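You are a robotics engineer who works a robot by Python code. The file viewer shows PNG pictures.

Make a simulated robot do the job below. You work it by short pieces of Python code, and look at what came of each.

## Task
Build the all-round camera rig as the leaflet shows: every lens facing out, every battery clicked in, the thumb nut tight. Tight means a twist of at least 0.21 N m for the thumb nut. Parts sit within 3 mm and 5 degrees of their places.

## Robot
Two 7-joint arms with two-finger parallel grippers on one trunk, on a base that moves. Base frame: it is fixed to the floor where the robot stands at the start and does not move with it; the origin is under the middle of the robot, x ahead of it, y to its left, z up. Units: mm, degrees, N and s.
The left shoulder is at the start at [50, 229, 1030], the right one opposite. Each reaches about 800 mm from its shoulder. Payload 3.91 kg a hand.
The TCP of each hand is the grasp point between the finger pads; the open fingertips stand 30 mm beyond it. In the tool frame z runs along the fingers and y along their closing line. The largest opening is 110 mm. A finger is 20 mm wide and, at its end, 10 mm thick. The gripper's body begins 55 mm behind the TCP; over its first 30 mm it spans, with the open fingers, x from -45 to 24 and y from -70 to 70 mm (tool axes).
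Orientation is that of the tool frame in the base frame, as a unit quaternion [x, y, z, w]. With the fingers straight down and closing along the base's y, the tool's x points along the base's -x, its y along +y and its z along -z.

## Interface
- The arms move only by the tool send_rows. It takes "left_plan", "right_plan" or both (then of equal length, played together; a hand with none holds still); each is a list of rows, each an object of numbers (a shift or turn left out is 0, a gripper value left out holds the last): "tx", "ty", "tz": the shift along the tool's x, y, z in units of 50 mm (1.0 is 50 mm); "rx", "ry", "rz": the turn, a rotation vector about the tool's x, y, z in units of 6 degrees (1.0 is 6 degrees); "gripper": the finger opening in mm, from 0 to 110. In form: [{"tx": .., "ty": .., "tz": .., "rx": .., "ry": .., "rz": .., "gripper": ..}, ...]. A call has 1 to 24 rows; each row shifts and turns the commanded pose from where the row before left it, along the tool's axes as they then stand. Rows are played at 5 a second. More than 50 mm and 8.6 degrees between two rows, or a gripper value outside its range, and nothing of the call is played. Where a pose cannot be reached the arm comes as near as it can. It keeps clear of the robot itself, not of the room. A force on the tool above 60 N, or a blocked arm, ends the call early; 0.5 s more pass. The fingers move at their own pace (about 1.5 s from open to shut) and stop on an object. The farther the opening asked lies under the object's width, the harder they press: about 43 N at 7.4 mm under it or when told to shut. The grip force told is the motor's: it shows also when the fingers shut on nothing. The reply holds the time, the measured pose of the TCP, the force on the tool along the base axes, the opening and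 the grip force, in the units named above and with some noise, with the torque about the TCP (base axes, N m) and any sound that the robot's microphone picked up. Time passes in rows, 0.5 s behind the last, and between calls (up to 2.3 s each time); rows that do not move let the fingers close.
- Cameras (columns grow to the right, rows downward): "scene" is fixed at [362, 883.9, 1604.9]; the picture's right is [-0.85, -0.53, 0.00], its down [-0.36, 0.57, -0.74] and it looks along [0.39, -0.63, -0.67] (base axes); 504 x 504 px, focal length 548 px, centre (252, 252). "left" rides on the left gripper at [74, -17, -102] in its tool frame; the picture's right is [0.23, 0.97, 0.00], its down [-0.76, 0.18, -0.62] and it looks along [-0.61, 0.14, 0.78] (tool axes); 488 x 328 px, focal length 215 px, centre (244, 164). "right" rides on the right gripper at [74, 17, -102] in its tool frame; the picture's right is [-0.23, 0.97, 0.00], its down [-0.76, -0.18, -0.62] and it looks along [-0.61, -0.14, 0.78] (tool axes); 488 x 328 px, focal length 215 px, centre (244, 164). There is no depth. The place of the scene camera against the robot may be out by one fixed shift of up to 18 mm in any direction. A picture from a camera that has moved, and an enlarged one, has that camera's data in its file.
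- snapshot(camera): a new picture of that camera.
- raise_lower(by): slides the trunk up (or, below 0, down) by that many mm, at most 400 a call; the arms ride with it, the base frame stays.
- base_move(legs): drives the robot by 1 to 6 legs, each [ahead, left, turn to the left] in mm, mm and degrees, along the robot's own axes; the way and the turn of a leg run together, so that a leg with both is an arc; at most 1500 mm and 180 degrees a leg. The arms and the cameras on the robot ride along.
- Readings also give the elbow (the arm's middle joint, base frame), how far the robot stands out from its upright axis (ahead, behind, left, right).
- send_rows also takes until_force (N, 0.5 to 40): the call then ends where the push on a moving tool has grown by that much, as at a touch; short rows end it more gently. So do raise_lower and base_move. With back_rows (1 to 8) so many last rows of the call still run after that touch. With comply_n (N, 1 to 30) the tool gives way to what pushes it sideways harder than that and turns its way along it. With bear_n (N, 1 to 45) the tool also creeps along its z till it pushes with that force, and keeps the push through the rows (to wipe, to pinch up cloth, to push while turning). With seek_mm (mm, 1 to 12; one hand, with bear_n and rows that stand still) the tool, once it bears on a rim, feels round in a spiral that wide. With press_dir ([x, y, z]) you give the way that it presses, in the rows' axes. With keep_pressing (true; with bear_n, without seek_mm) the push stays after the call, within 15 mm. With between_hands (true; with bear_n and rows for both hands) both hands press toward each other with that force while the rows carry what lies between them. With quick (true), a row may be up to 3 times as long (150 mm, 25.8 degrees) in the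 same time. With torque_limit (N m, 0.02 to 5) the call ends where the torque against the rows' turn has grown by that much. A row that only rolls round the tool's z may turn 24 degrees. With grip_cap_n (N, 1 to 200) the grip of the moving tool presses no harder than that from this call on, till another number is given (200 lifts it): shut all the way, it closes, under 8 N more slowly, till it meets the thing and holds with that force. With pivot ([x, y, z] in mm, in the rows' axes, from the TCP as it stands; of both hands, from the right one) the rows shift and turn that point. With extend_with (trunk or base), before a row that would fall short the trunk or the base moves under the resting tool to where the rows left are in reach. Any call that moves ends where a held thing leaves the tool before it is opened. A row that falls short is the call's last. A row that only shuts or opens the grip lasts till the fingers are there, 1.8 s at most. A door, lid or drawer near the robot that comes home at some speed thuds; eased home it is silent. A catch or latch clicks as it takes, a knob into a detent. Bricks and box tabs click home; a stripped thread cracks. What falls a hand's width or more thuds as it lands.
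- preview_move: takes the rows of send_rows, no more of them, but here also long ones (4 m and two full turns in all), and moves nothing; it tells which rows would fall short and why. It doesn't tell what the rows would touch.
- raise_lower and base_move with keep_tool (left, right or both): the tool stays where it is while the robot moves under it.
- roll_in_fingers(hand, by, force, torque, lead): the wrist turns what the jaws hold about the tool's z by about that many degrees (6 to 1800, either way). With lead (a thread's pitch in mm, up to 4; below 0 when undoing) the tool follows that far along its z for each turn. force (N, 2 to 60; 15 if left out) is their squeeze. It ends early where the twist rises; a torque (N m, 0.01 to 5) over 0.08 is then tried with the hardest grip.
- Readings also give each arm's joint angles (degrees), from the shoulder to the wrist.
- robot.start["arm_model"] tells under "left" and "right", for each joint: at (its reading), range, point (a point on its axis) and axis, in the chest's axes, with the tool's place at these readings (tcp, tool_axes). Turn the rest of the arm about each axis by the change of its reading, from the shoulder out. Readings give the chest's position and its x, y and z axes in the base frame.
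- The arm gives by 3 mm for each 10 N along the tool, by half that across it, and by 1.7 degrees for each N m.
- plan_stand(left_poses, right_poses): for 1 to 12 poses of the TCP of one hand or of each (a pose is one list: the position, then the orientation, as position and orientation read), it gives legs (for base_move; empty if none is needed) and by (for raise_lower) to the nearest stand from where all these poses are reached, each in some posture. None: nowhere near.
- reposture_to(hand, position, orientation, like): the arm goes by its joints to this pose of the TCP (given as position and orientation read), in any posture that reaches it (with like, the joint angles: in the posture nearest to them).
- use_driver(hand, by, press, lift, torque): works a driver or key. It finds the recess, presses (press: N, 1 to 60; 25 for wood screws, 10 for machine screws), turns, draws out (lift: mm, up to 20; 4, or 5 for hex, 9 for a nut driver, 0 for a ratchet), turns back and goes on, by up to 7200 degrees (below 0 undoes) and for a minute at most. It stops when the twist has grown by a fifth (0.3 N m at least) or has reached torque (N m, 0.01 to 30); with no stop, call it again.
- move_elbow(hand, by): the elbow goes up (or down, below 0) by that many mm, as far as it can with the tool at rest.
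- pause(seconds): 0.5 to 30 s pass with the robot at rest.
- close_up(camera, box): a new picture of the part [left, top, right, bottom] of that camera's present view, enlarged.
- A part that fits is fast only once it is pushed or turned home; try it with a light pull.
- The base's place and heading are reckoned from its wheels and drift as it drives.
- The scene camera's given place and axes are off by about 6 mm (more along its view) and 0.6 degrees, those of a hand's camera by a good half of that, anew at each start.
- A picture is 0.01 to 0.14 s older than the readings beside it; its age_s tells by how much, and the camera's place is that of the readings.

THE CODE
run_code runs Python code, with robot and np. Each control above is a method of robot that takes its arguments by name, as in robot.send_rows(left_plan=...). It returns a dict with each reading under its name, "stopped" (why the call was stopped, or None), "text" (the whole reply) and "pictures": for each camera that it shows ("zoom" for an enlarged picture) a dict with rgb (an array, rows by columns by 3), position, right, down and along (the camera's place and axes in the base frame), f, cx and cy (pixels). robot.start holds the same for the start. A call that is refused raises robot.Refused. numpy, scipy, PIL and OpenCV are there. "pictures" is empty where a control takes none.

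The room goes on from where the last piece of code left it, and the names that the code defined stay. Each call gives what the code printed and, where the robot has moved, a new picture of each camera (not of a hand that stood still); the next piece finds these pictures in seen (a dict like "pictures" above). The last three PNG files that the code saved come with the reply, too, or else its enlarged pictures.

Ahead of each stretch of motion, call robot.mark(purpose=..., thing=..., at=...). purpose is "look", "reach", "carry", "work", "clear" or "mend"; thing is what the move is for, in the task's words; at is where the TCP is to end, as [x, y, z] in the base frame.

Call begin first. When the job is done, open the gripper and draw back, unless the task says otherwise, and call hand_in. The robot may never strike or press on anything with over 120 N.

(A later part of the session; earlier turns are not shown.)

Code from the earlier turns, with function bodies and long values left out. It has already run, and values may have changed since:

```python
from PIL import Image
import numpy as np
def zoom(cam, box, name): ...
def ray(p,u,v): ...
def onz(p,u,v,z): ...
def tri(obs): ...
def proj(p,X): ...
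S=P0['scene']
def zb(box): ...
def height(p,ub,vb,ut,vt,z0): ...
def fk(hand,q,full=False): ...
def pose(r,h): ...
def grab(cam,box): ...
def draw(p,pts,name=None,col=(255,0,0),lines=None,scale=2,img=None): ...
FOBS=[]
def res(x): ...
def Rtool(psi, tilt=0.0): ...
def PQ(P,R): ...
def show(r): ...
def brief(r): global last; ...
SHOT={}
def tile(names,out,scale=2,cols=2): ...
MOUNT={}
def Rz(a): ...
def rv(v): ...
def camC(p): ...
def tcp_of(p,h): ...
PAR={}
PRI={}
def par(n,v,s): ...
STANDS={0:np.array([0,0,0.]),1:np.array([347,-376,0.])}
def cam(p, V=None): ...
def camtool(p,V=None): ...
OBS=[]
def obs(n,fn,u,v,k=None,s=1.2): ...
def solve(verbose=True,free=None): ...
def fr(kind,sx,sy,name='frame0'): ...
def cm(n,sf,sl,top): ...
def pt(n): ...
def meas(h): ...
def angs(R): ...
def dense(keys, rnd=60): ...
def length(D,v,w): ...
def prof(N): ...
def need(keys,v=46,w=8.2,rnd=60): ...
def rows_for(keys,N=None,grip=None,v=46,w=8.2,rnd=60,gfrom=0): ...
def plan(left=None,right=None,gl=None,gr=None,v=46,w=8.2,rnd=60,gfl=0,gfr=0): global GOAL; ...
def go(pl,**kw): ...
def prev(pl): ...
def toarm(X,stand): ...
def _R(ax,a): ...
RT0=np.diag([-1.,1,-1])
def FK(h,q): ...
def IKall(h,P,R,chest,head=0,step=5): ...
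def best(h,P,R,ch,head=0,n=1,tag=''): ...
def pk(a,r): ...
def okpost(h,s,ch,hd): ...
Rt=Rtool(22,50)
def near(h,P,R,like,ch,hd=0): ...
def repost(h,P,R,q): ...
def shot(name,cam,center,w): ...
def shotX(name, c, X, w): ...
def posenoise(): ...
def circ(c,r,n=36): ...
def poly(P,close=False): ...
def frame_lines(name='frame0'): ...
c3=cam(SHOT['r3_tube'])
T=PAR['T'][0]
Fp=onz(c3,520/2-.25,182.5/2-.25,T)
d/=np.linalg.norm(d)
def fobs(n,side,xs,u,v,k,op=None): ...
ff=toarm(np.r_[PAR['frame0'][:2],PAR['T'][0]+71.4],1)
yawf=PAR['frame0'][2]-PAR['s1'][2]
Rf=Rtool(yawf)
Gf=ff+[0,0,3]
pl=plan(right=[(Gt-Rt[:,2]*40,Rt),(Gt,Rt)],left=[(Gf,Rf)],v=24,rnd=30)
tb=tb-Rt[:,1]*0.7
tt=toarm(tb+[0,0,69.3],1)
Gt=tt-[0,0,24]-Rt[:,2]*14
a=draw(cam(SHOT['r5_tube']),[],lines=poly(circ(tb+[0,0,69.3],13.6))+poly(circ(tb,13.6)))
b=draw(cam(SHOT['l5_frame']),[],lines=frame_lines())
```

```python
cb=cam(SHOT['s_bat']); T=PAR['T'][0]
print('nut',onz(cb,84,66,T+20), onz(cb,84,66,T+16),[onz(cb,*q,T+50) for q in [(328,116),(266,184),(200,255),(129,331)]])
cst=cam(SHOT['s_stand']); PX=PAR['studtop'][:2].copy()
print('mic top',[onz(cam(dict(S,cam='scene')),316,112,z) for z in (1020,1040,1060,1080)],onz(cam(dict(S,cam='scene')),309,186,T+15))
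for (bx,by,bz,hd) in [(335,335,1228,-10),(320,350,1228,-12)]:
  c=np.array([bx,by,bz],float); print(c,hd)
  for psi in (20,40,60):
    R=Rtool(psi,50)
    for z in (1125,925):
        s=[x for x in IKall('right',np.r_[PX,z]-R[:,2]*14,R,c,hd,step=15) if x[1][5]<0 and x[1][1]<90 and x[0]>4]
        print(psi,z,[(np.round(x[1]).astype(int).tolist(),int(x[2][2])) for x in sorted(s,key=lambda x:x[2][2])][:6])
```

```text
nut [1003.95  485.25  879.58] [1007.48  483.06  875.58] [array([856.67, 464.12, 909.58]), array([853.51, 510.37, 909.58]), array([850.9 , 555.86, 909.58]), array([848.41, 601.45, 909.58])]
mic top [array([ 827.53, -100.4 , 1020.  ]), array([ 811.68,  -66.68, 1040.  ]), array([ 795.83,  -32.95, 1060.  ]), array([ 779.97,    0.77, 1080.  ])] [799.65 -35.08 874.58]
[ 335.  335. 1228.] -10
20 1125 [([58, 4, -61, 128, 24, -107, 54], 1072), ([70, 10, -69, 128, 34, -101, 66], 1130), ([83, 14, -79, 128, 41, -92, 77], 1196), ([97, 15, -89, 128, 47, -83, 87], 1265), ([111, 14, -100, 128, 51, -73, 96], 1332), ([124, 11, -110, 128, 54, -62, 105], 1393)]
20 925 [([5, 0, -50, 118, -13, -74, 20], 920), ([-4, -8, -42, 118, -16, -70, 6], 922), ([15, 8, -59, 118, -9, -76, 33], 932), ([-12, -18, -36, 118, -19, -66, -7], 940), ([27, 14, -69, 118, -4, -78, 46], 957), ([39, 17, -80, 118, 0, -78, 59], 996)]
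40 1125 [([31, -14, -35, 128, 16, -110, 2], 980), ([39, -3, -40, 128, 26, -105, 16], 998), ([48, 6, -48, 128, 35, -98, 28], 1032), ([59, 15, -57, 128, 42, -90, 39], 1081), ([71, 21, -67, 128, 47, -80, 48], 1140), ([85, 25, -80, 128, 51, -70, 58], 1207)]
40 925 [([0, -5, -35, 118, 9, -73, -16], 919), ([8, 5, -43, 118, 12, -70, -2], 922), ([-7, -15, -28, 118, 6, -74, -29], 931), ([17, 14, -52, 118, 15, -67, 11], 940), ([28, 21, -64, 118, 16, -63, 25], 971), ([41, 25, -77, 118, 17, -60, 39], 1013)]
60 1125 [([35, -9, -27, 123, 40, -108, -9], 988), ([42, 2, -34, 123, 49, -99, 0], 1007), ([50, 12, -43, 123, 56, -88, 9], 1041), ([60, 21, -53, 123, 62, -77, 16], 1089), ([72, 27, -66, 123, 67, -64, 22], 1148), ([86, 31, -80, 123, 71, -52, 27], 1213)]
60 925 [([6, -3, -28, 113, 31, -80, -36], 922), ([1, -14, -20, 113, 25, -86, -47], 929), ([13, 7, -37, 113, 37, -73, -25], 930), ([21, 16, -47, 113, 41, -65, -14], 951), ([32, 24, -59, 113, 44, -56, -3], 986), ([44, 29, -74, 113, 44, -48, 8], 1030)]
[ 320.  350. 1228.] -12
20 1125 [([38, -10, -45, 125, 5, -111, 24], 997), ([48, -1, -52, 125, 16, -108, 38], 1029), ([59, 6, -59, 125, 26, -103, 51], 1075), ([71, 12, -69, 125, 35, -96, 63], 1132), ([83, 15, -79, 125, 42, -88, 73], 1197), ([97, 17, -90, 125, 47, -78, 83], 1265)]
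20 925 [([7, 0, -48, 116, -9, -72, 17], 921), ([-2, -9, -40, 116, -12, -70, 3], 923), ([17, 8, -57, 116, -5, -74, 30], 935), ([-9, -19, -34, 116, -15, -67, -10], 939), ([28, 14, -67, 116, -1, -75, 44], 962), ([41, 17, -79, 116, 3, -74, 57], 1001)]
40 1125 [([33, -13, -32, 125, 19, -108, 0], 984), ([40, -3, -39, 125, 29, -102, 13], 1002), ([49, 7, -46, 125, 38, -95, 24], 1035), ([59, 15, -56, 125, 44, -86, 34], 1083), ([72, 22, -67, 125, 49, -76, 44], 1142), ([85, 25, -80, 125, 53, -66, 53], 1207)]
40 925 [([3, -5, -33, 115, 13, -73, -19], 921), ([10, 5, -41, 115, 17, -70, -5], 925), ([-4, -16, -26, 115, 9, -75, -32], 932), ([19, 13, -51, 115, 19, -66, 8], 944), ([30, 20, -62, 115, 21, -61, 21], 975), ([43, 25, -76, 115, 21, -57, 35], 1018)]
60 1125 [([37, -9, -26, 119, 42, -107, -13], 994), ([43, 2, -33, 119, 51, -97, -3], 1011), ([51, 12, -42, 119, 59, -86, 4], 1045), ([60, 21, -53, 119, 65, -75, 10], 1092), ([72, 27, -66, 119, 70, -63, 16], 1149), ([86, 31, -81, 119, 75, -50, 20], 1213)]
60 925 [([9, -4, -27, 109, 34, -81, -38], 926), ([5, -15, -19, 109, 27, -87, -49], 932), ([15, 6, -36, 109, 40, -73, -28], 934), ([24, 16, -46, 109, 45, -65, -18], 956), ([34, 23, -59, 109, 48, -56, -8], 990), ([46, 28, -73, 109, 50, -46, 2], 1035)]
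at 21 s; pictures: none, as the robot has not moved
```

```python
B2=np.array([340,335,0.]); H2=-10
SC=cam(dict(S,cam='scene'))['position']
def segd(a,b,c,d):
    s=np.linspace(0,1,60)[:,None]; A=a+(b-a)*s; C=c+(d-c)*s
    return np.min(np.linalg.norm(A[:,None]-C[None],axis=2))
c2=B2+[0,0,1228]
for yl in (230,300,370):
    Pw=B2+Rz(H2)@np.array([400,yl,1165.]); R=Rtool(19)
    s=[x for x in IKall('left',Pw,R,c2,H2,step=10) if x[1][5]<0 and x[1][1]<95 and x[0]>5]
    sh=c2+Rz(H2)@np.array([50,229,0]); tg=np.r_[PX,1060]
    print(yl,Pw,[(int(x[2][2]),int(min(segd(sh,x[2],SC,tg),segd(x[2],Pw+[0,0,190],SC,tg)))) for x in sorted(s,key=lambda x:x[2][2])])
B1=np.array([347,-375.7,0])
Rr=Rtool(35,50); Pr=np.r_[PX,1150]-Rr[:,2]*14-Rz(35)@np.array([60,0,0])
def tonow(P,R): return B1+Rz(-H2)@(P-B2), Rz(-H2)@R
PR,RR=tonow(Pr,Rr); PL,RL=B1+np.array([400,310,1165.]),Rtool(25)
print(PR,PL)
Pl0,Rl0=meas('left'); Pr0,Rr0=meas('right')
pl=plan(right=[(Pr0+[0,0,110],Rr0),(PR,RR)],left=[(Pl0+[-15,10,215],Rl0),(PL,RL)],rnd=90)
prev(pl)
```

```text
230 [ 773.86  492.05 1165.  ] [(1254, 92), (1294, 82), (1333, 69), (1372, 53), (1408, 33)]
300 [ 786.02  560.98 1165.  ] [(1262, 106), (1301, 95), (1340, 82), (1378, 64)]
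370 [ 798.17  629.92 1165.  ] [(1271, 115), (1310, 104), (1475, 105)]
[ 683.09 -354.47 1159.  ] [ 747.   -65.7 1165. ]
14 rows: right hand would fall short: row 7, 8, 9, 10, 11, 12, 13 (row 7: joint 4 at its end (1 is at the shoulder); short by 12.0 mm and 0.0 degrees; another posture of the arm reaches the last pose; with extend_with the robot looks for a place from which the rows are in reach)
at 21 s; pictures: scene
```

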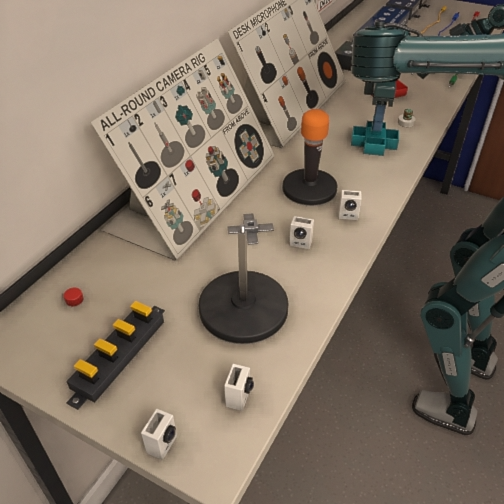

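```python
Pr=np.r_[PX,1155]-Rr[:,2]*14+Rz(H2)@np.array([-5,-55,0]); PR,RR=tonow(Pr,Rr); PL=B1+np.array([400,320,1185.])
print(PR,PL)
pl=plan(right=[(Pr0+[10,10,130],Rr0),(np.array([770,-560,1150.]),Rtool(35,50)),(PR,RR)],left=[(Pl0+[-10,10,235],Rl0),(PL,RL)],rnd=100,v=42)
prev(pl)
```

```text
[ 720.51 -367.05 1164.  ] [ 747.   -55.7 1185. ]
16 rows: every row is in reach
at 21 s; pictures: scene
```

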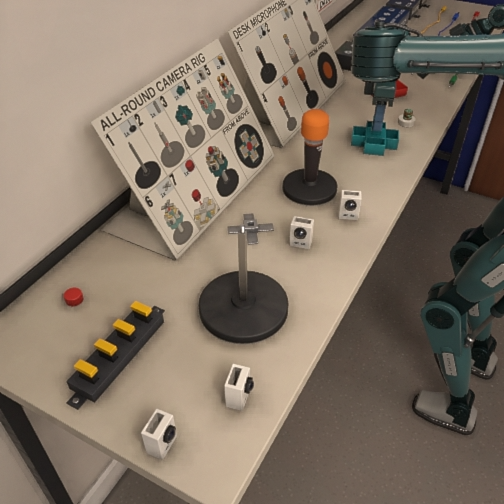

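```python
robot.mark(purpose='carry',thing='tube and frame',at=Pr.tolist())
r=go(pl)
print(last['left_elbow'],last['right_elbow'])
```

```text
t 24.9 stopped: None
  left [747.6, -58.2, 1186.1] F [-0.9, 0.2, -1.1] T [0.0, 0.01, -0.03] op 23.7 ff 42.7 q [108.3, 65.9, -84.9, 108.2, 104.5, -108.5, 69.8]
  right [716.0, -365.3, 1162.0] F [-0.3, 0.2, -1.7] T [0.0, -0.02, 0.04] op 27.0 ff 40.8 q [58.3, 18.2, -47.9, 136.9, 45.7, -99.3, 41.0]
   {"left joints allow a turn about the tool's z of": [240.0, -100.0], "right joints allow a turn about the tool's z of": [150.0, -360.0], 'robot x, y, heading': [348.7, -377.2, 0.0], 'chest position': [347.6, -375.4, 1230.3]} {}
  err left [ 0.64 -2.14  0.84] [ 0.13  0.26 -0.3 ] angs [24.7  -0.18  0.22]
  err right [-4.55  1.6  -1.51] [-0.23 -0.26  0.29] angs [45.29 50.02 -0.35]
[533.1, 130.3, 1277.6] [658.7, -685.3, 1084.6]
at 25 s; pictures: scene, right, left
```

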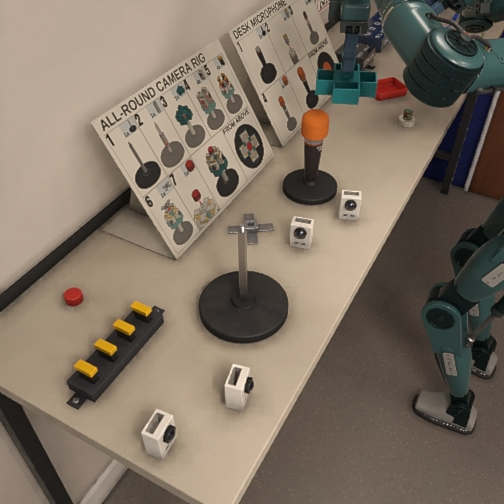

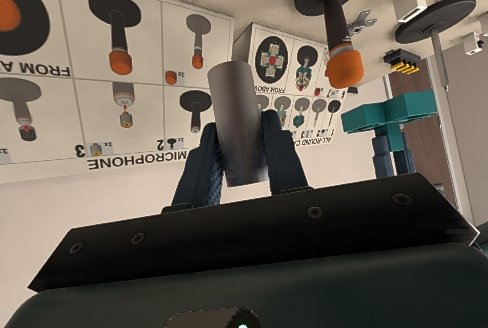

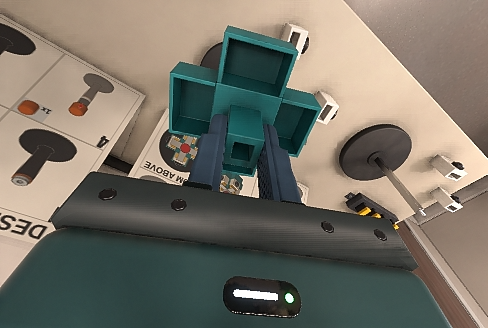

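```python
shot('r6_frame','right',(390,120),122); shot('r6_post','right',(440,50),122); shot('l6_post','left',(400,180),130); shot('s6_frame','scene',(346,75),84)
shot('l6_frame','left',(245,100),230); shot('r6_tube','right',(240,122),200)
d=Rz(5)@np.array([340-348.7,335+377.2,0])*1.0013
robot.mark(purpose='carry',thing='tube and frame',at=Pr.tolist())
r=brief(robot.base_move(legs=[[float(d[0]),float(d[1]),-10.0]]))
tile(['r6_frame','r6_post','l6_post','l6_frame'],'z1.png')
```

```text
t 31.2 stopped: None
  left [783.4, 565.5, 1185.7] F [0.0, -0.5, -0.7] T [-0.01, 0.04, 0.01] op 23.7 ff 43.2 q [108.3, 65.8, -84.9, 108.2, 104.6, -108.4, 69.9]
  right [703.5, 266.8, 1163.4] F [0.2, 0.8, -0.9] T [-0.04, 0.02, -0.01] op 27.0 ff 40.2 q [58.2, 18.4, -47.8, 136.9, 45.7, -99.1, 40.9]
   {'robot x, y, heading': [334.9, 318.1, -9.6], 'chest position': [336.4, 318.1, 1230.7]} {}
at 31 s; pictures: scene, right, left, z1.png
```

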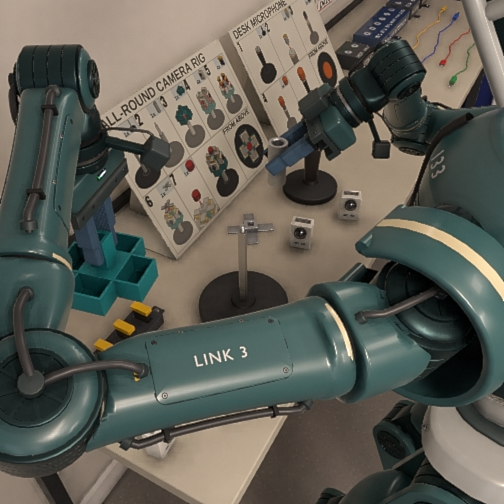

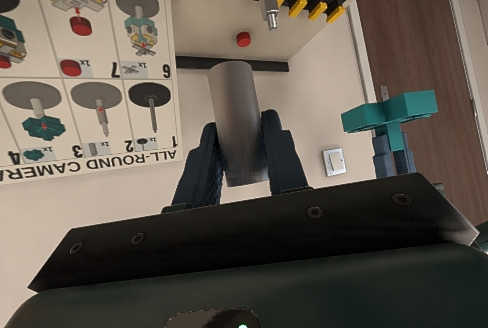

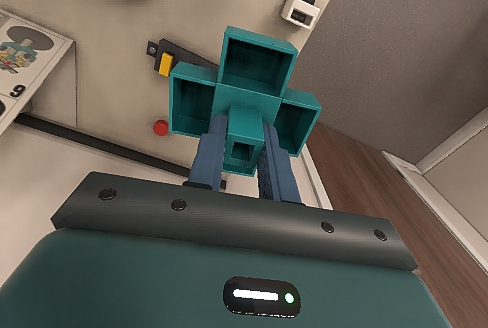

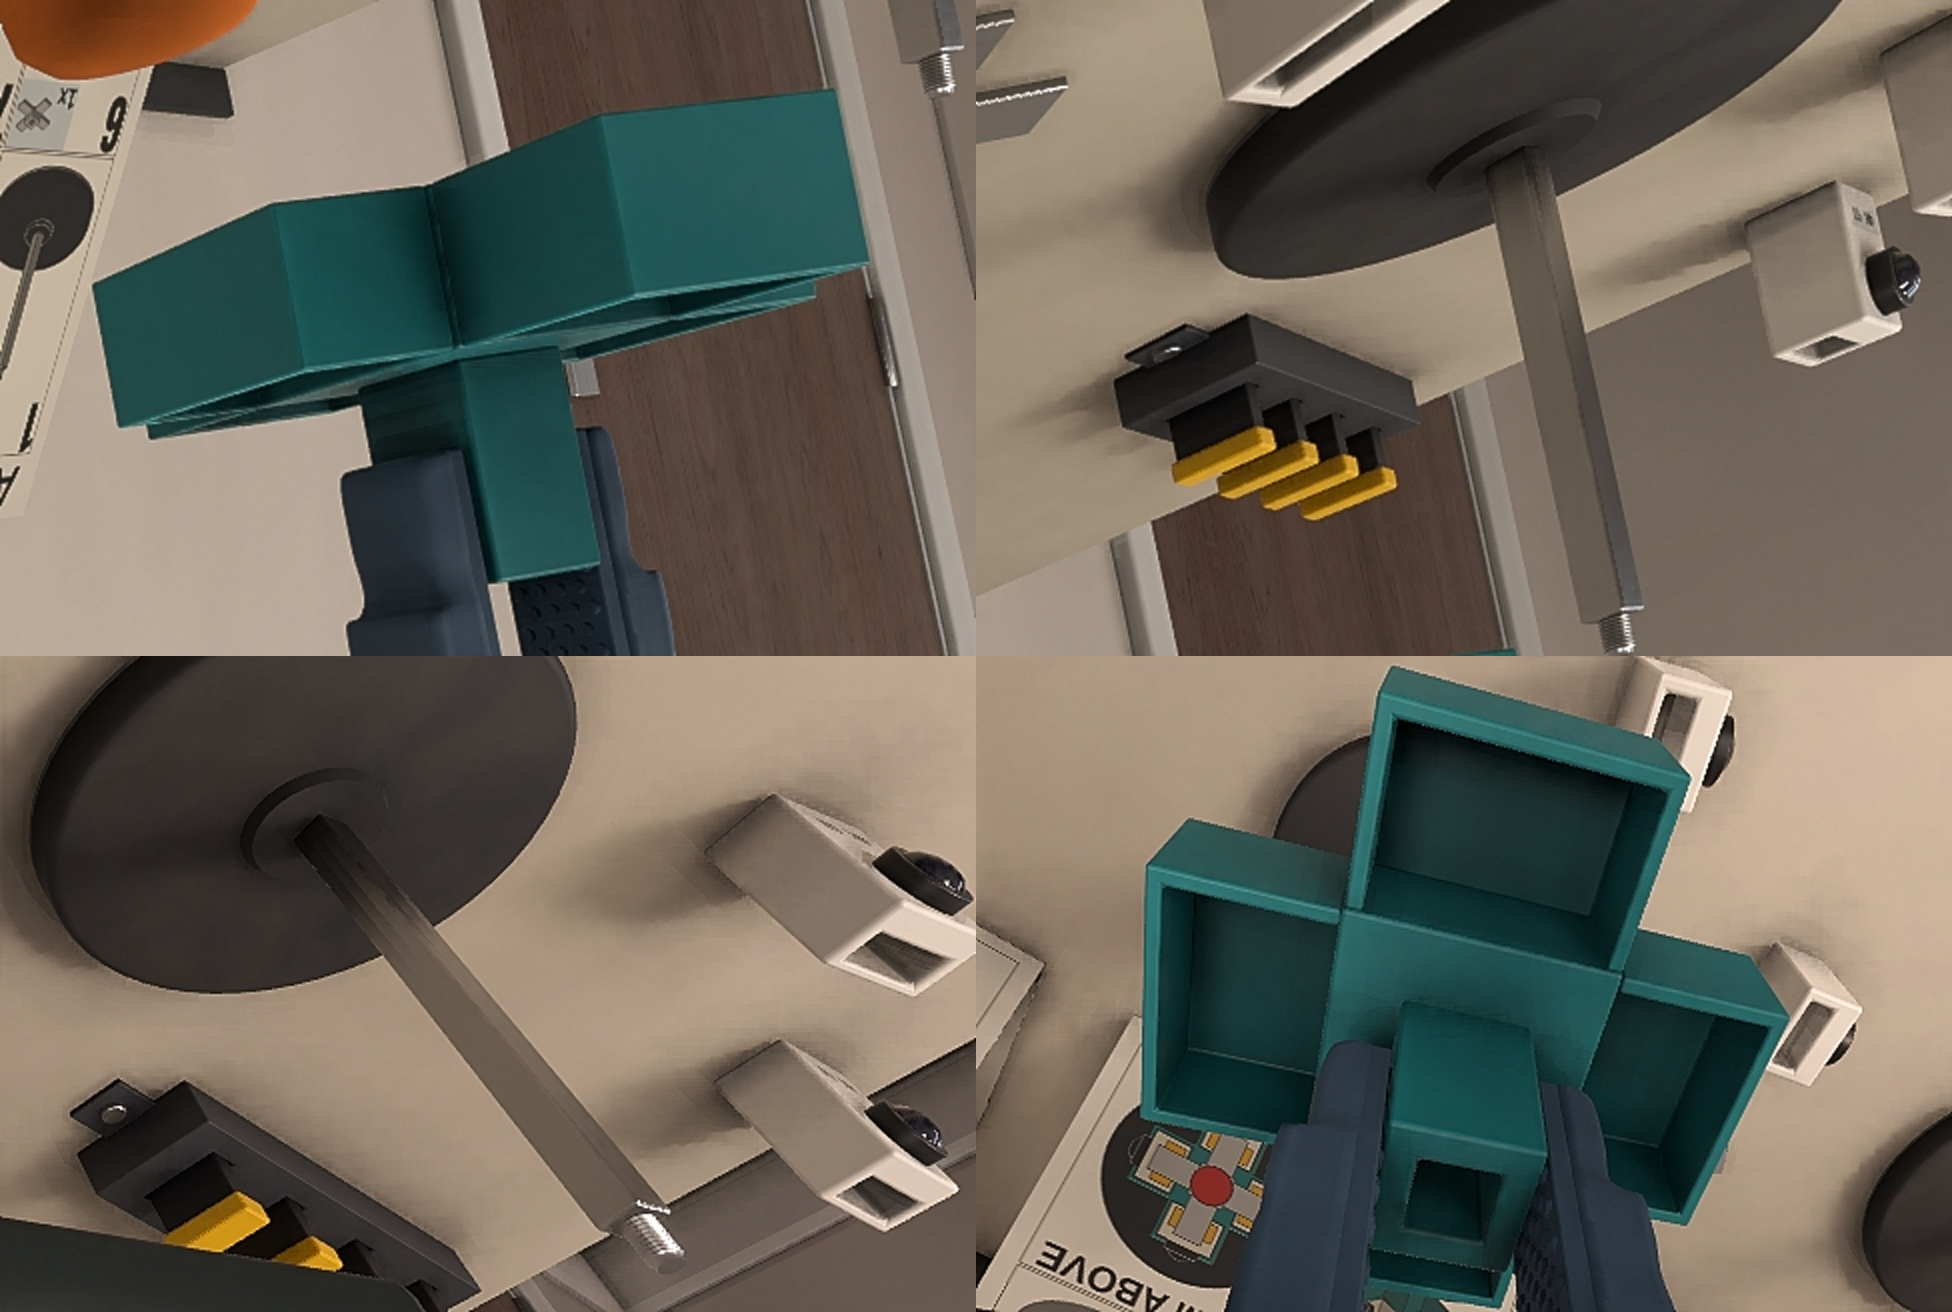

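```python
STAND=2; STANDS[2]=np.array([336,318,0.]); par('s2',[0,0,0],[10,10,1])
shot('s7_tube','scene',(278,165),84); shot('s7_post','scene',(244,262),110); shot('s7_frame','scene',(115,265),100)
shot('r7_post','right',(285,28),110); shot('l7_nut','left',(160,85),150); shot('l7_D','left',(298,20),82); shot('r7_frame','right',(390,120),122); shot('r7_tube','right',(240,122),200)
tile(['r7_post','l7_nut','l7_D','r7_tube'],'z1.png')
tile(['s7_tube','s7_frame'],'z2.png'); tile(['s7_post','s6_frame'],'z3.png')
```

```text
at 31 s; pictures: z1.png
```

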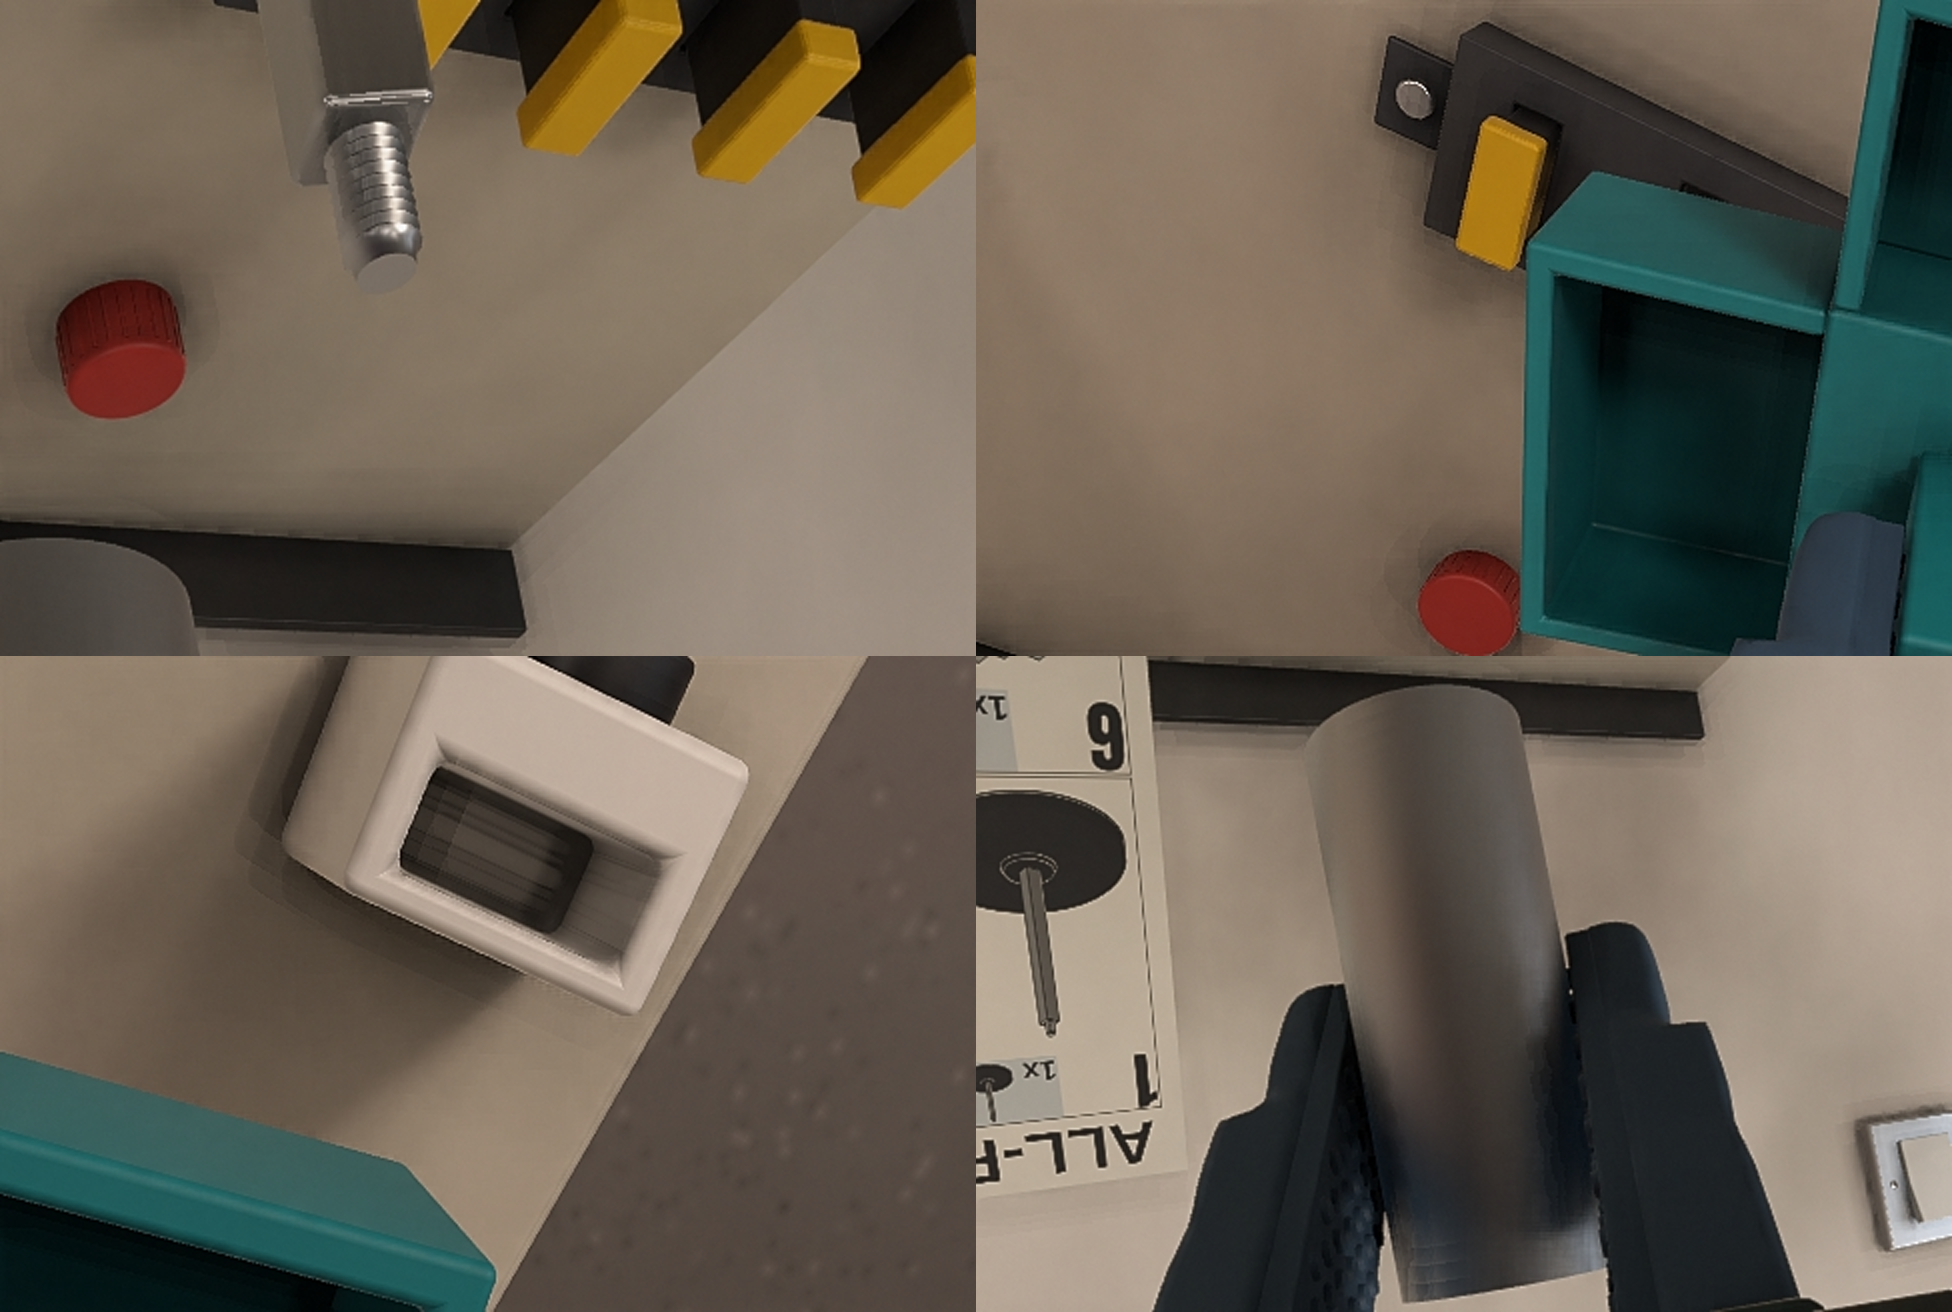

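View /workdir/runs/start0/z2.png

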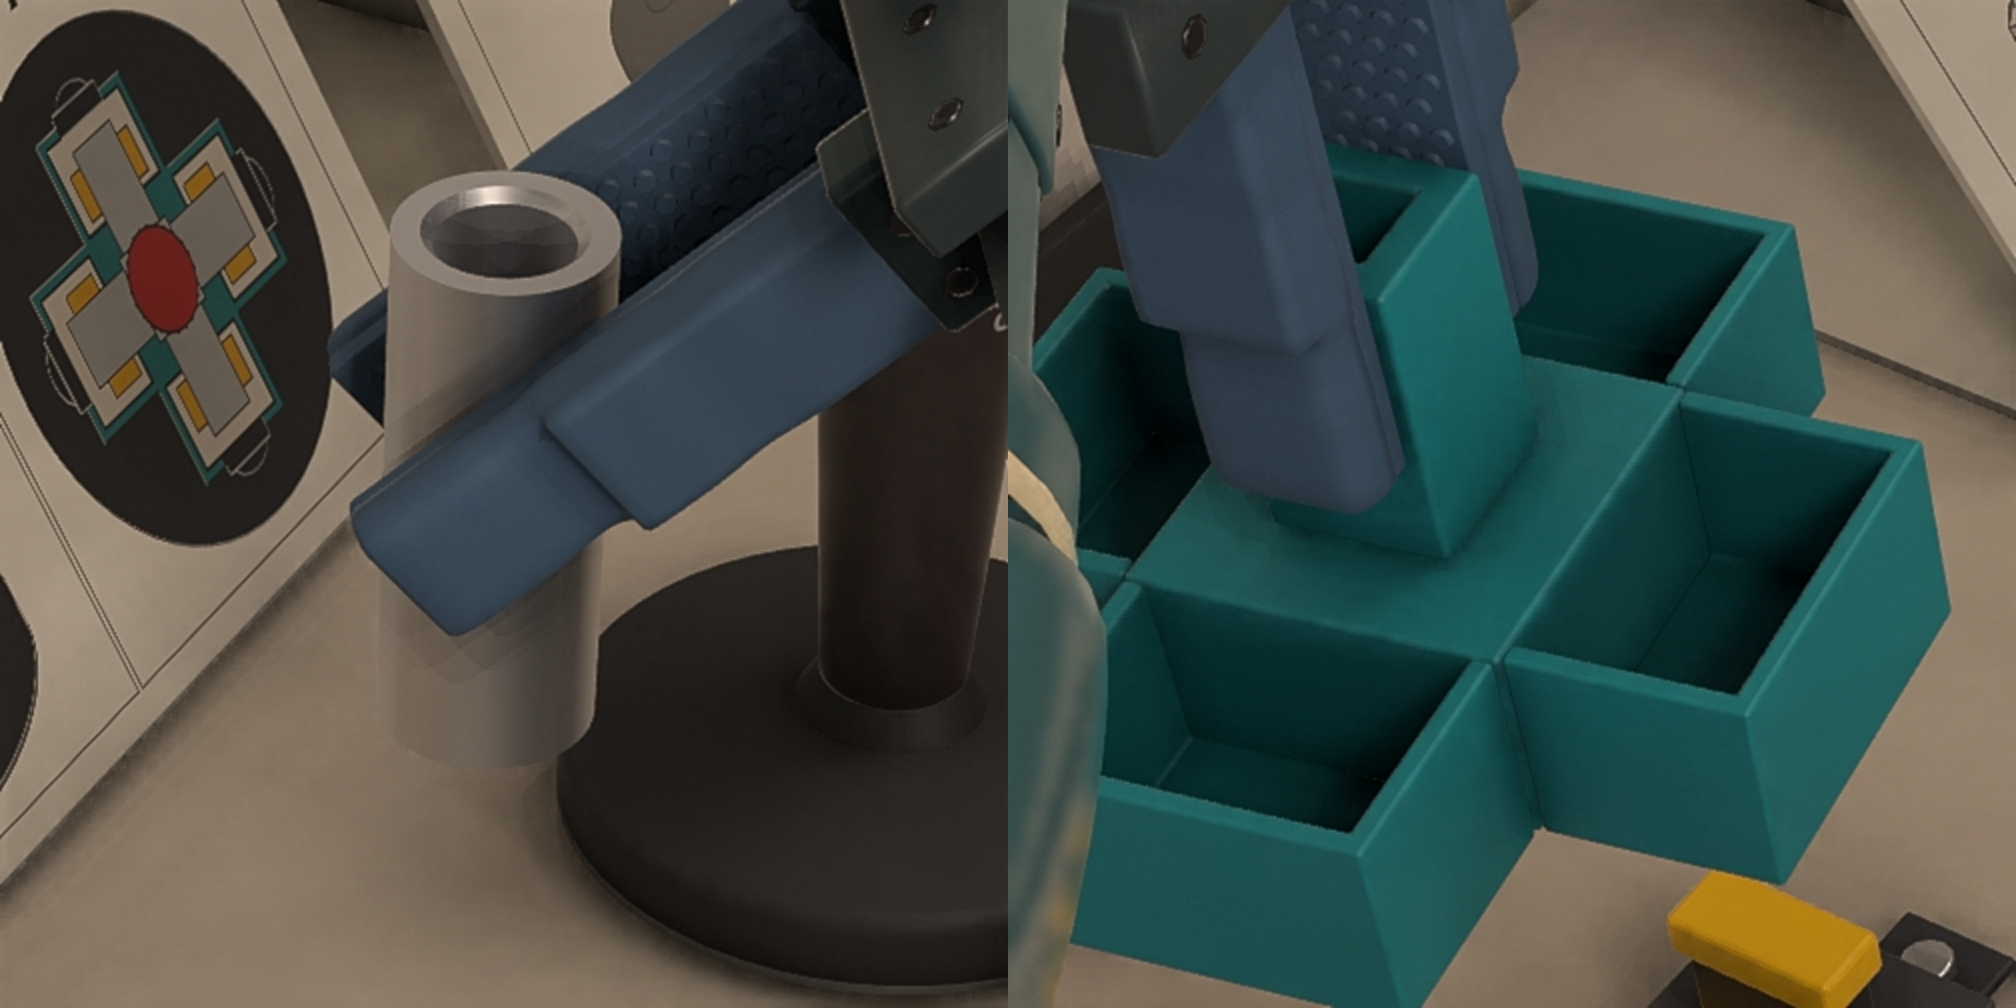

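View /workdir/runs/start0/z3.png

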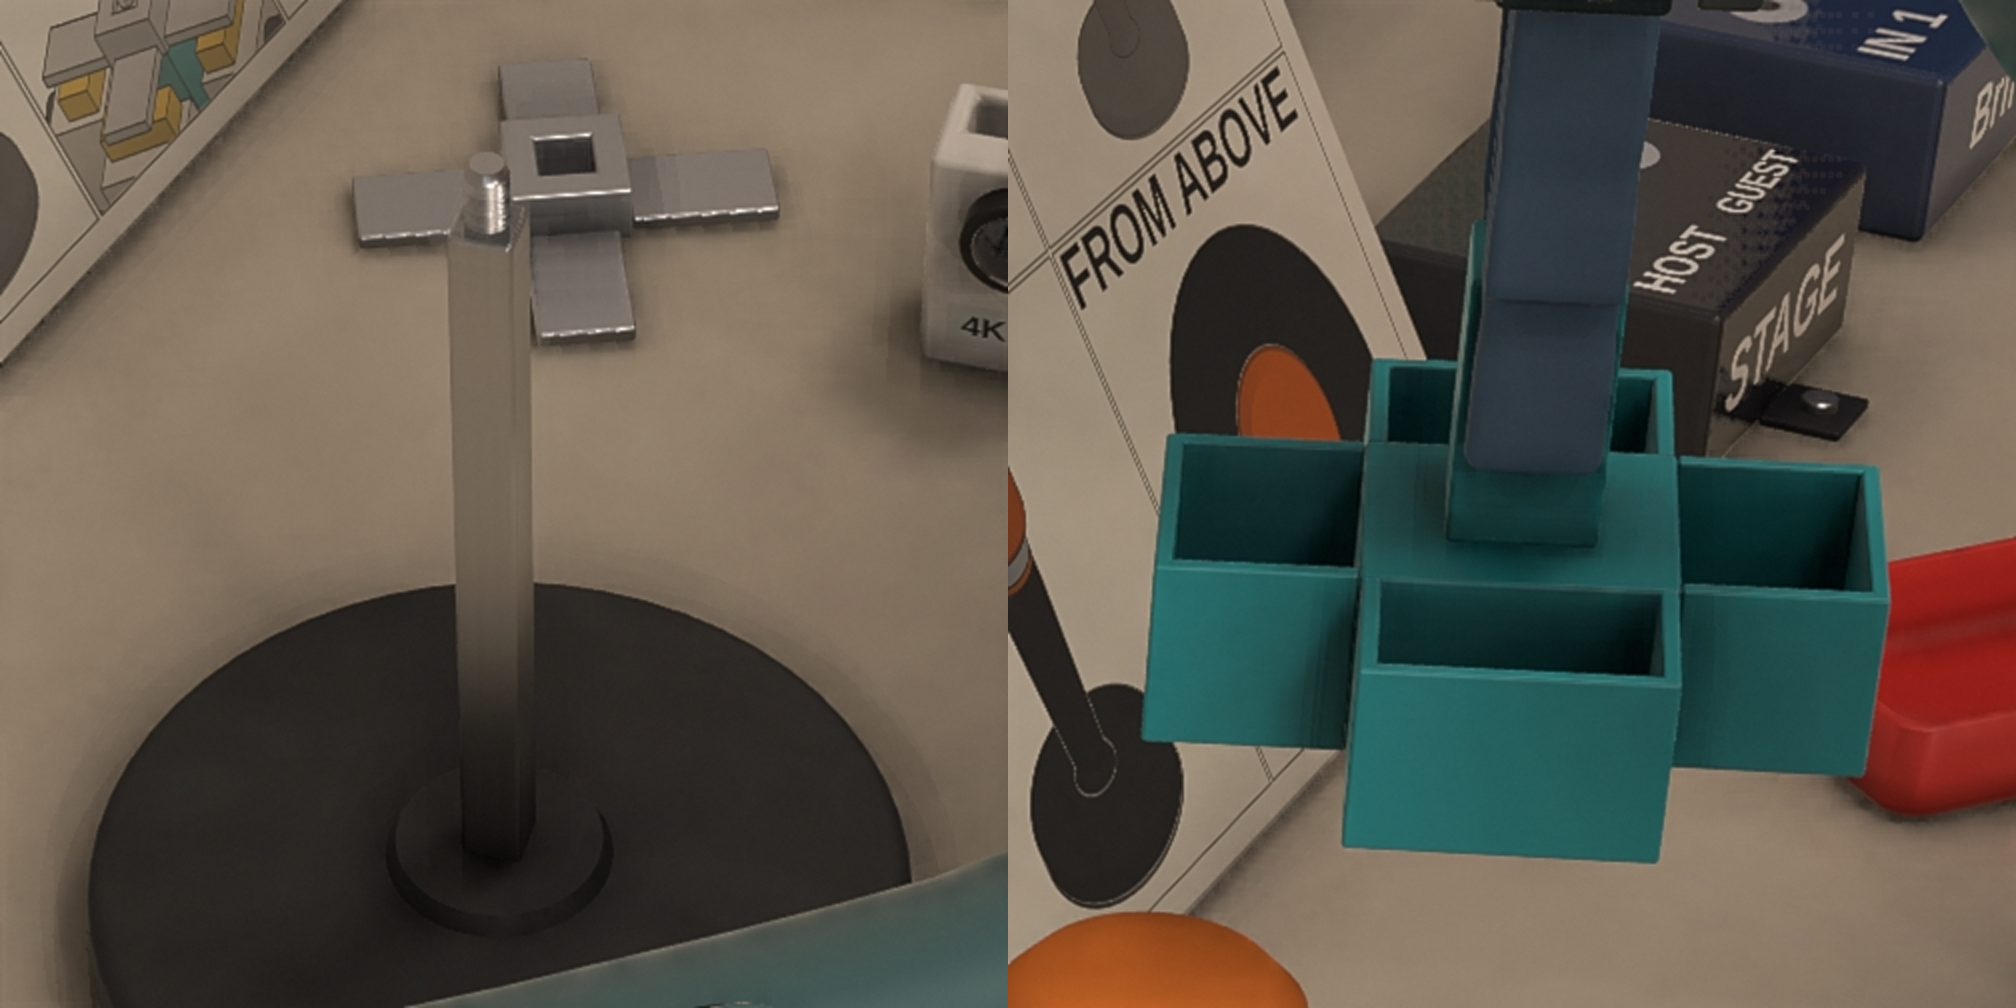

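```python
def px(n,u,v,k):
    H,W=SHOT[n]['rgb'].shape[:2]
    return ((u-2*W*(k%2))/2-0.25,(v-2*H*(k//2))/2-0.25) if k is not None else (u,v)
def obs(n,fn,u,v,k=None,s=1.2): OBS.append((n,fn,*px(n,u,v,k),s))
RES=[]
def tcpw(n,V=None):
    V=V or PAR; p=SHOT[n]; c=p['cam']
    if '_tcp' not in p: p['_tcp']=tcp_of(p,c)
    P,R=p['_tcp']; e=V.get('e_%s_%s'%(c,p.get('t')))
    if e is not None: P=P+e[:3]; R=rv(e[3:])@R
    s=V.get('s%d'%p['stand'])
    if s is not None:
        B=STANDS[p['stand']]; P=Rz(s[2])@(P-B)+B+np.r_[s[:2],0]; R=Rz(s[2])@R
    return P,R
def rv(v):
    v=np.radians(v); a=np.sqrt(v@v)
    K=np.array([[0,-v[2],v[1]],[v[2],0,-v[0]],[-v[1],v[0],0]])
    return np.eye(3)+K if a<1e-9 else np.eye(3)+np.sin(a)/a*K+(1-np.cos(a))/a**2*K@K
def solve(verbose=True,free=None,shots=None):
    names=[n for n in PAR if free is None or n in free]; sz=[PAR[n].size for n in names]; ix=np.cumsum([0]+sz)
    O=[o for o in OBS if shots is None or o[0] in shots]; Q=[o for o in RES if shots is None or o[0] in shots]
    class Rec(dict):
        def __getitem__(s,k): s.used.add(k); return dict.__getitem__(s,k)
        def get(s,k,d=None): s.used.add(k); return dict.get(s,k,d)
    def fo(V):
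        out=[]
        for h,s,xs,op,a,b in FOBS:
            m=V['m_'+h]; g=V['fing']; c=(rv(m[3:])@MOUNT[h][1]).T@(np.array([xs*g[0],s*(op/2+g[1]),g[2]])-MOUNT[h][0]-m[:3])
            out+=[(c[0]/c[2]-a)/0.002,(c[1]/c[2]-b)/0.002]
        return np.array(out)
    blocks=[];labels=[]
    for n in dict.fromkeys([o[0] for o in O+Q]):
        def b(V,n=n,o=[o for o in O if o[0]==n],q=[o for o in Q if o[0]==n]):
            c=cam(SHOT[n],V)
            return np.concatenate([(proj(c,fn(V))-[u,v])/s for _,fn,u,v,s in o]+[np.atleast_1d(g(V,c)) for _,g in q])
        blocks.append(b);labels.append(n)
    blocks.append(fo);labels.append('fingers')
    deps=[]
    for b in blocks:
        V=Rec(PAR);V.used=set();b(V);deps.append(V.used)
    keep=[i for i,d in enumerate(deps) if d&set(names)]; blocks=[blocks[i] for i in keep];deps=[deps[i] for i in keep];labels=[labels[i] for i in keep]
    mu=np.concatenate([PRI[n][0] for n in names]); sg=np.concatenate([PRI[n][1] for n in names])
    def un(x):
        V=dict(PAR); V.update({n:x[ix[i]:ix[i+1]] for i,n in enumerate(names)}); return V
    x=np.concatenate([PAR[n] for n in names])
    for it in range(12):
        V=un(x); A=np.diag(1/sg**2); g=(x-mu)/sg**2; rs=[]
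        for b,d in zip(blocks,deps):
            r0=b(V); rs.append(r0); cols=[j for i,n in enumerate(names) if n in d for j in range(ix[i],ix[i+1])]
            J=np.zeros((len(r0),len(cols)))
            for a,j in enumerate(cols):
                x[j]+=1e-4; J[:,a]=(b(V)-r0)/1e-4; x[j]-=1e-4
            w=1/np.sqrt(1+(r0/2)**2); A[np.ix_(cols,cols)]+=J.T@(J*w[:,None]); g[cols]+=J.T@(w*r0)
        dx=-np.linalg.solve(A,g); x=x+dx
        if np.abs(dx).max()<0.01: break
    PAR.update({k:np.array(v) for k,v in un(x).items()}); sd=np.sqrt(np.diag(np.linalg.inv(A)))
    if verbose:
        for i,n in enumerate(names):
            if verbose is True or n in verbose: print(n,PAR[n],'+-',sd[ix[i]:ix[i+1]])
        print('rms',' '.join('%s:%.1f/%.1f'%(l,np.sqrt((r**2).mean()),np.abs(r).max()) for l,r in zip(labels,rs)))
def posenoise():
    for n,p in SHOT.items():
        k='e_%s_%s'%(p['cam'],p.get('t'))
        if p['cam']!='scene' and any(o[0]==n for o in OBS+RES):
            if k not in PAR: par(k,[0]*6,[.7]*3+[.12]*3)
for k in PRI:
    if k.startswith('e_'): PRI[k]=(PRI[k][0],np.array([.7]*3+[.12]*3))
def held(name,n,V):
    P,R=tcpw(n,V); g=V[name]; return P+R@g[:3], R@rv(g[3:])@RT0
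def frL(kind,sx,sy,V):
    a,b,h,c,hc=V['fdim']; L={'X':(b,a,h),'Y':(a,b,h),'Xb':(b,a,0),'Yb':(a,b,0),'in':(a,a,h),'col':(c,c,hc),'colb':(c,c,h)}[kind]
    return np.array([sx*L[0],sy*L[1],L[2]])
def fh(kind,sx,sy,n):
    def fn(V):
        P,R=held('fhand',n,V); return P+R@frL(kind,sx,sy,V)
    return fn
par('fhand',[0,0,75,0,0,0],[3,.3,3,.5,1,.5])
for n,ref,k,L in [('l6_frame','l6_frame',3,[('X',-1,-1,1380,697),('X',-1,1,1690,777),('Xb',-1,-1,1392,665),('Y',-1,1,1790,1016),('Yb',-1,1,1756,955),('Y',1,1,1687,1226),('Y',1,-1,1141,1117),('Y',-1,-1,1145,866),('Yb',-1,-1,1188,818),('X',1,1,1507,1303),('col',-1,-1,1391,1121),('col',-1,1,1545,1153),('col',1,1,1507,1270)]),
 ('r6_frame','l6_frame',0,[('Xb',-1,-1,601,115),('Xb',-1,1,836,88),('X',-1,1,870,265),('X',-1,-1,635,296),('Yb',-1,-1,274,204),('Y',-1,-1,305,370),('Yb',1,-1,93,285),('Y',1,-1,119,428),('col',-1,-1,499,584),('col',-1,1,600,566)]),
 ('s6_frame','l6_frame',1,[('Y',1,1,1362,670),('Y',-1,1,1680,685),('Yb',1,1,1342,847),('Yb',-1,1,1659,863),('X',-1,1,1891,600),('X',-1,-1,1879,465),('Xb',-1,1,1866,777),('X',1,1,1156,563),('X',1,-1,1168,434),('Xb',1,1,1141,741),('Y',1,-1,1371,358),('Y',-1,-1,1673,370)]),
 ('s7_frame','l7_nut',1,[('Y',-1,1,1359,853),('X',-1,1,1747,712),('X',-1,-1,1918,440),('Xb',-1,-1,1951,609),('Xb',-1,1,1783,886),('Y',-1,-1,1792,223),('Yb',-1,-1,1827,394),('col',-1,-1,1477,174),('col',-1,1,1381,300),('X',1,-1,1099,266)])]:
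    for kind,sx,sy,u,v in L: obs(n,fh(kind,sx,sy,ref),u,v,k,s=1.5)
# post
OBS[:]=[o for o in OBS if not (o[0] in ('s_post','l1_bat','l1_post') and np.allclose(o[1](PAR),PAR['studtop']))]; PAR.pop('studtop')
par('post',[732,337,19],[20,20,10]); par('pdim',[6,880,1040,1056],[1,10,10,10])
def po(sx,sy,lev):
    def fn(V):
        w=V['pdim'][0]; p=V['post']; return np.array([p[0],p[1],V['pdim'][lev]])+Rz(p[2])@np.array([sx*w,sy*w,0])
    return fn
for n,k,L in [('s7_post',0,[(0,0,3,487,165),(1,1,2,446,240),(-1,1,2,510,247),(-1,-1,2,527,203),(1,1,1,464,853),(-1,1,1,520,860),(-1,-1,1,536,815)]),
 ('s_post',None,[(0,0,3,222,149)]),('r7_post',0,[(0,0,3,387,273),(-1,-1,2,325,98),(-1,1,2,434,91),(1,-1,2,301,184)]),
 ('r6_frame',0,[(0,0,3,938,91)]),('r6_post',1,[(1,-1,2,1580,621),(-1,-1,2,1620,609),(-1,1,2,1644,606),(1,-1,1,1486,168),(-1,-1,1,1525,146)]),
 ('l6_post',2,[(0,0,3,669,1259),(1,-1,1,295,843),(-1,-1,1,320,814),(1,-1,2,600,1230),(-1,-1,2,637,1203),(-1,1,2,671,1208)]),
 ('l1_post',3,[(0,0,3,1653,1249),(1,-1,1,1415,1000),(-1,-1,1,1421,968),(-1,1,1,1453,965),(1,-1,2,1604,1245),(-1,-1,2,1614,1208),(-1,1,2,1660,1203)]),('l1_bat',1,[(0,0,3,1356,137)])]:
    for sx,sy,lev,u,v in L: obs(n,po(sx,sy,lev),u,v,k,s=1.5)
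par('nut',[1005,484,878],30)
obs('r7_post',pt('nut'),125,379,0,2); obs('l7_nut',pt('nut'),1467,615,1,2); obs('s_bat',pt('nut'),84,66,s=1.5)
par('rack',[857,464,910,93.5,45.8],[30,30,30,10,3])
def bt(i): return lambda V: V['rack'][:3]+Rz(V['rack'][3])@np.array([i*V['rack'][4],0,0])
obs('l7_nut',bt(0),1499,198,1,2)
for i,(a,b) in enumerate(zip([(328,116),(266,184),(200,255),(129,331)],[(1275.5,354.5),(1445,381),(1614,406),(1778,432)])): obs('s_bat',bt(i),*a,s=3); obs('l1_bat',bt(i),*b,1,2)
for n,sf,sl,top,u,v in [('D',1,-1,1,750,765),('D',-1,-1,1,637,1019),('D',-1,1,1,343,888),('D',-1,1,0,281,848)]: obs('l7_D',cm(n,sf,sl,top),u,v,2,s=3)
for n,sf,sl,top,u,v in [('C',-1,1,1,827,964),('C',-1,-1,1,914,997),('C',-1,1,0,704,851),('C',1,1,0,774,794),('D',-1,1,1,822,1197),('D',-1,-1,1,886,1231),('D',1,-1,1,960,1189),('D',1,1,0,779,1039)]: obs('l6_post',cm(n,sf,sl,top),u,v,2,s=2)
# tube in the right hand: origin = middle of its lower end
Rg=Rtool(0,50); par('thand',np.r_[Rg.T@np.array([0,0,-45.])+[0,0,13],0,50,0],[3,.3,3,.7,1,.01]); 
print((Rg@rv(np.array([0,50.,0]))@RT0)[:,2],(Rg@rv(np.array([0,-50.,0]))@RT0)[:,2])
```

```text
[-0.  0.  1.] [-0.98  0.   -0.17]
at 31 s; pictures: none, as the robot has not moved
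```

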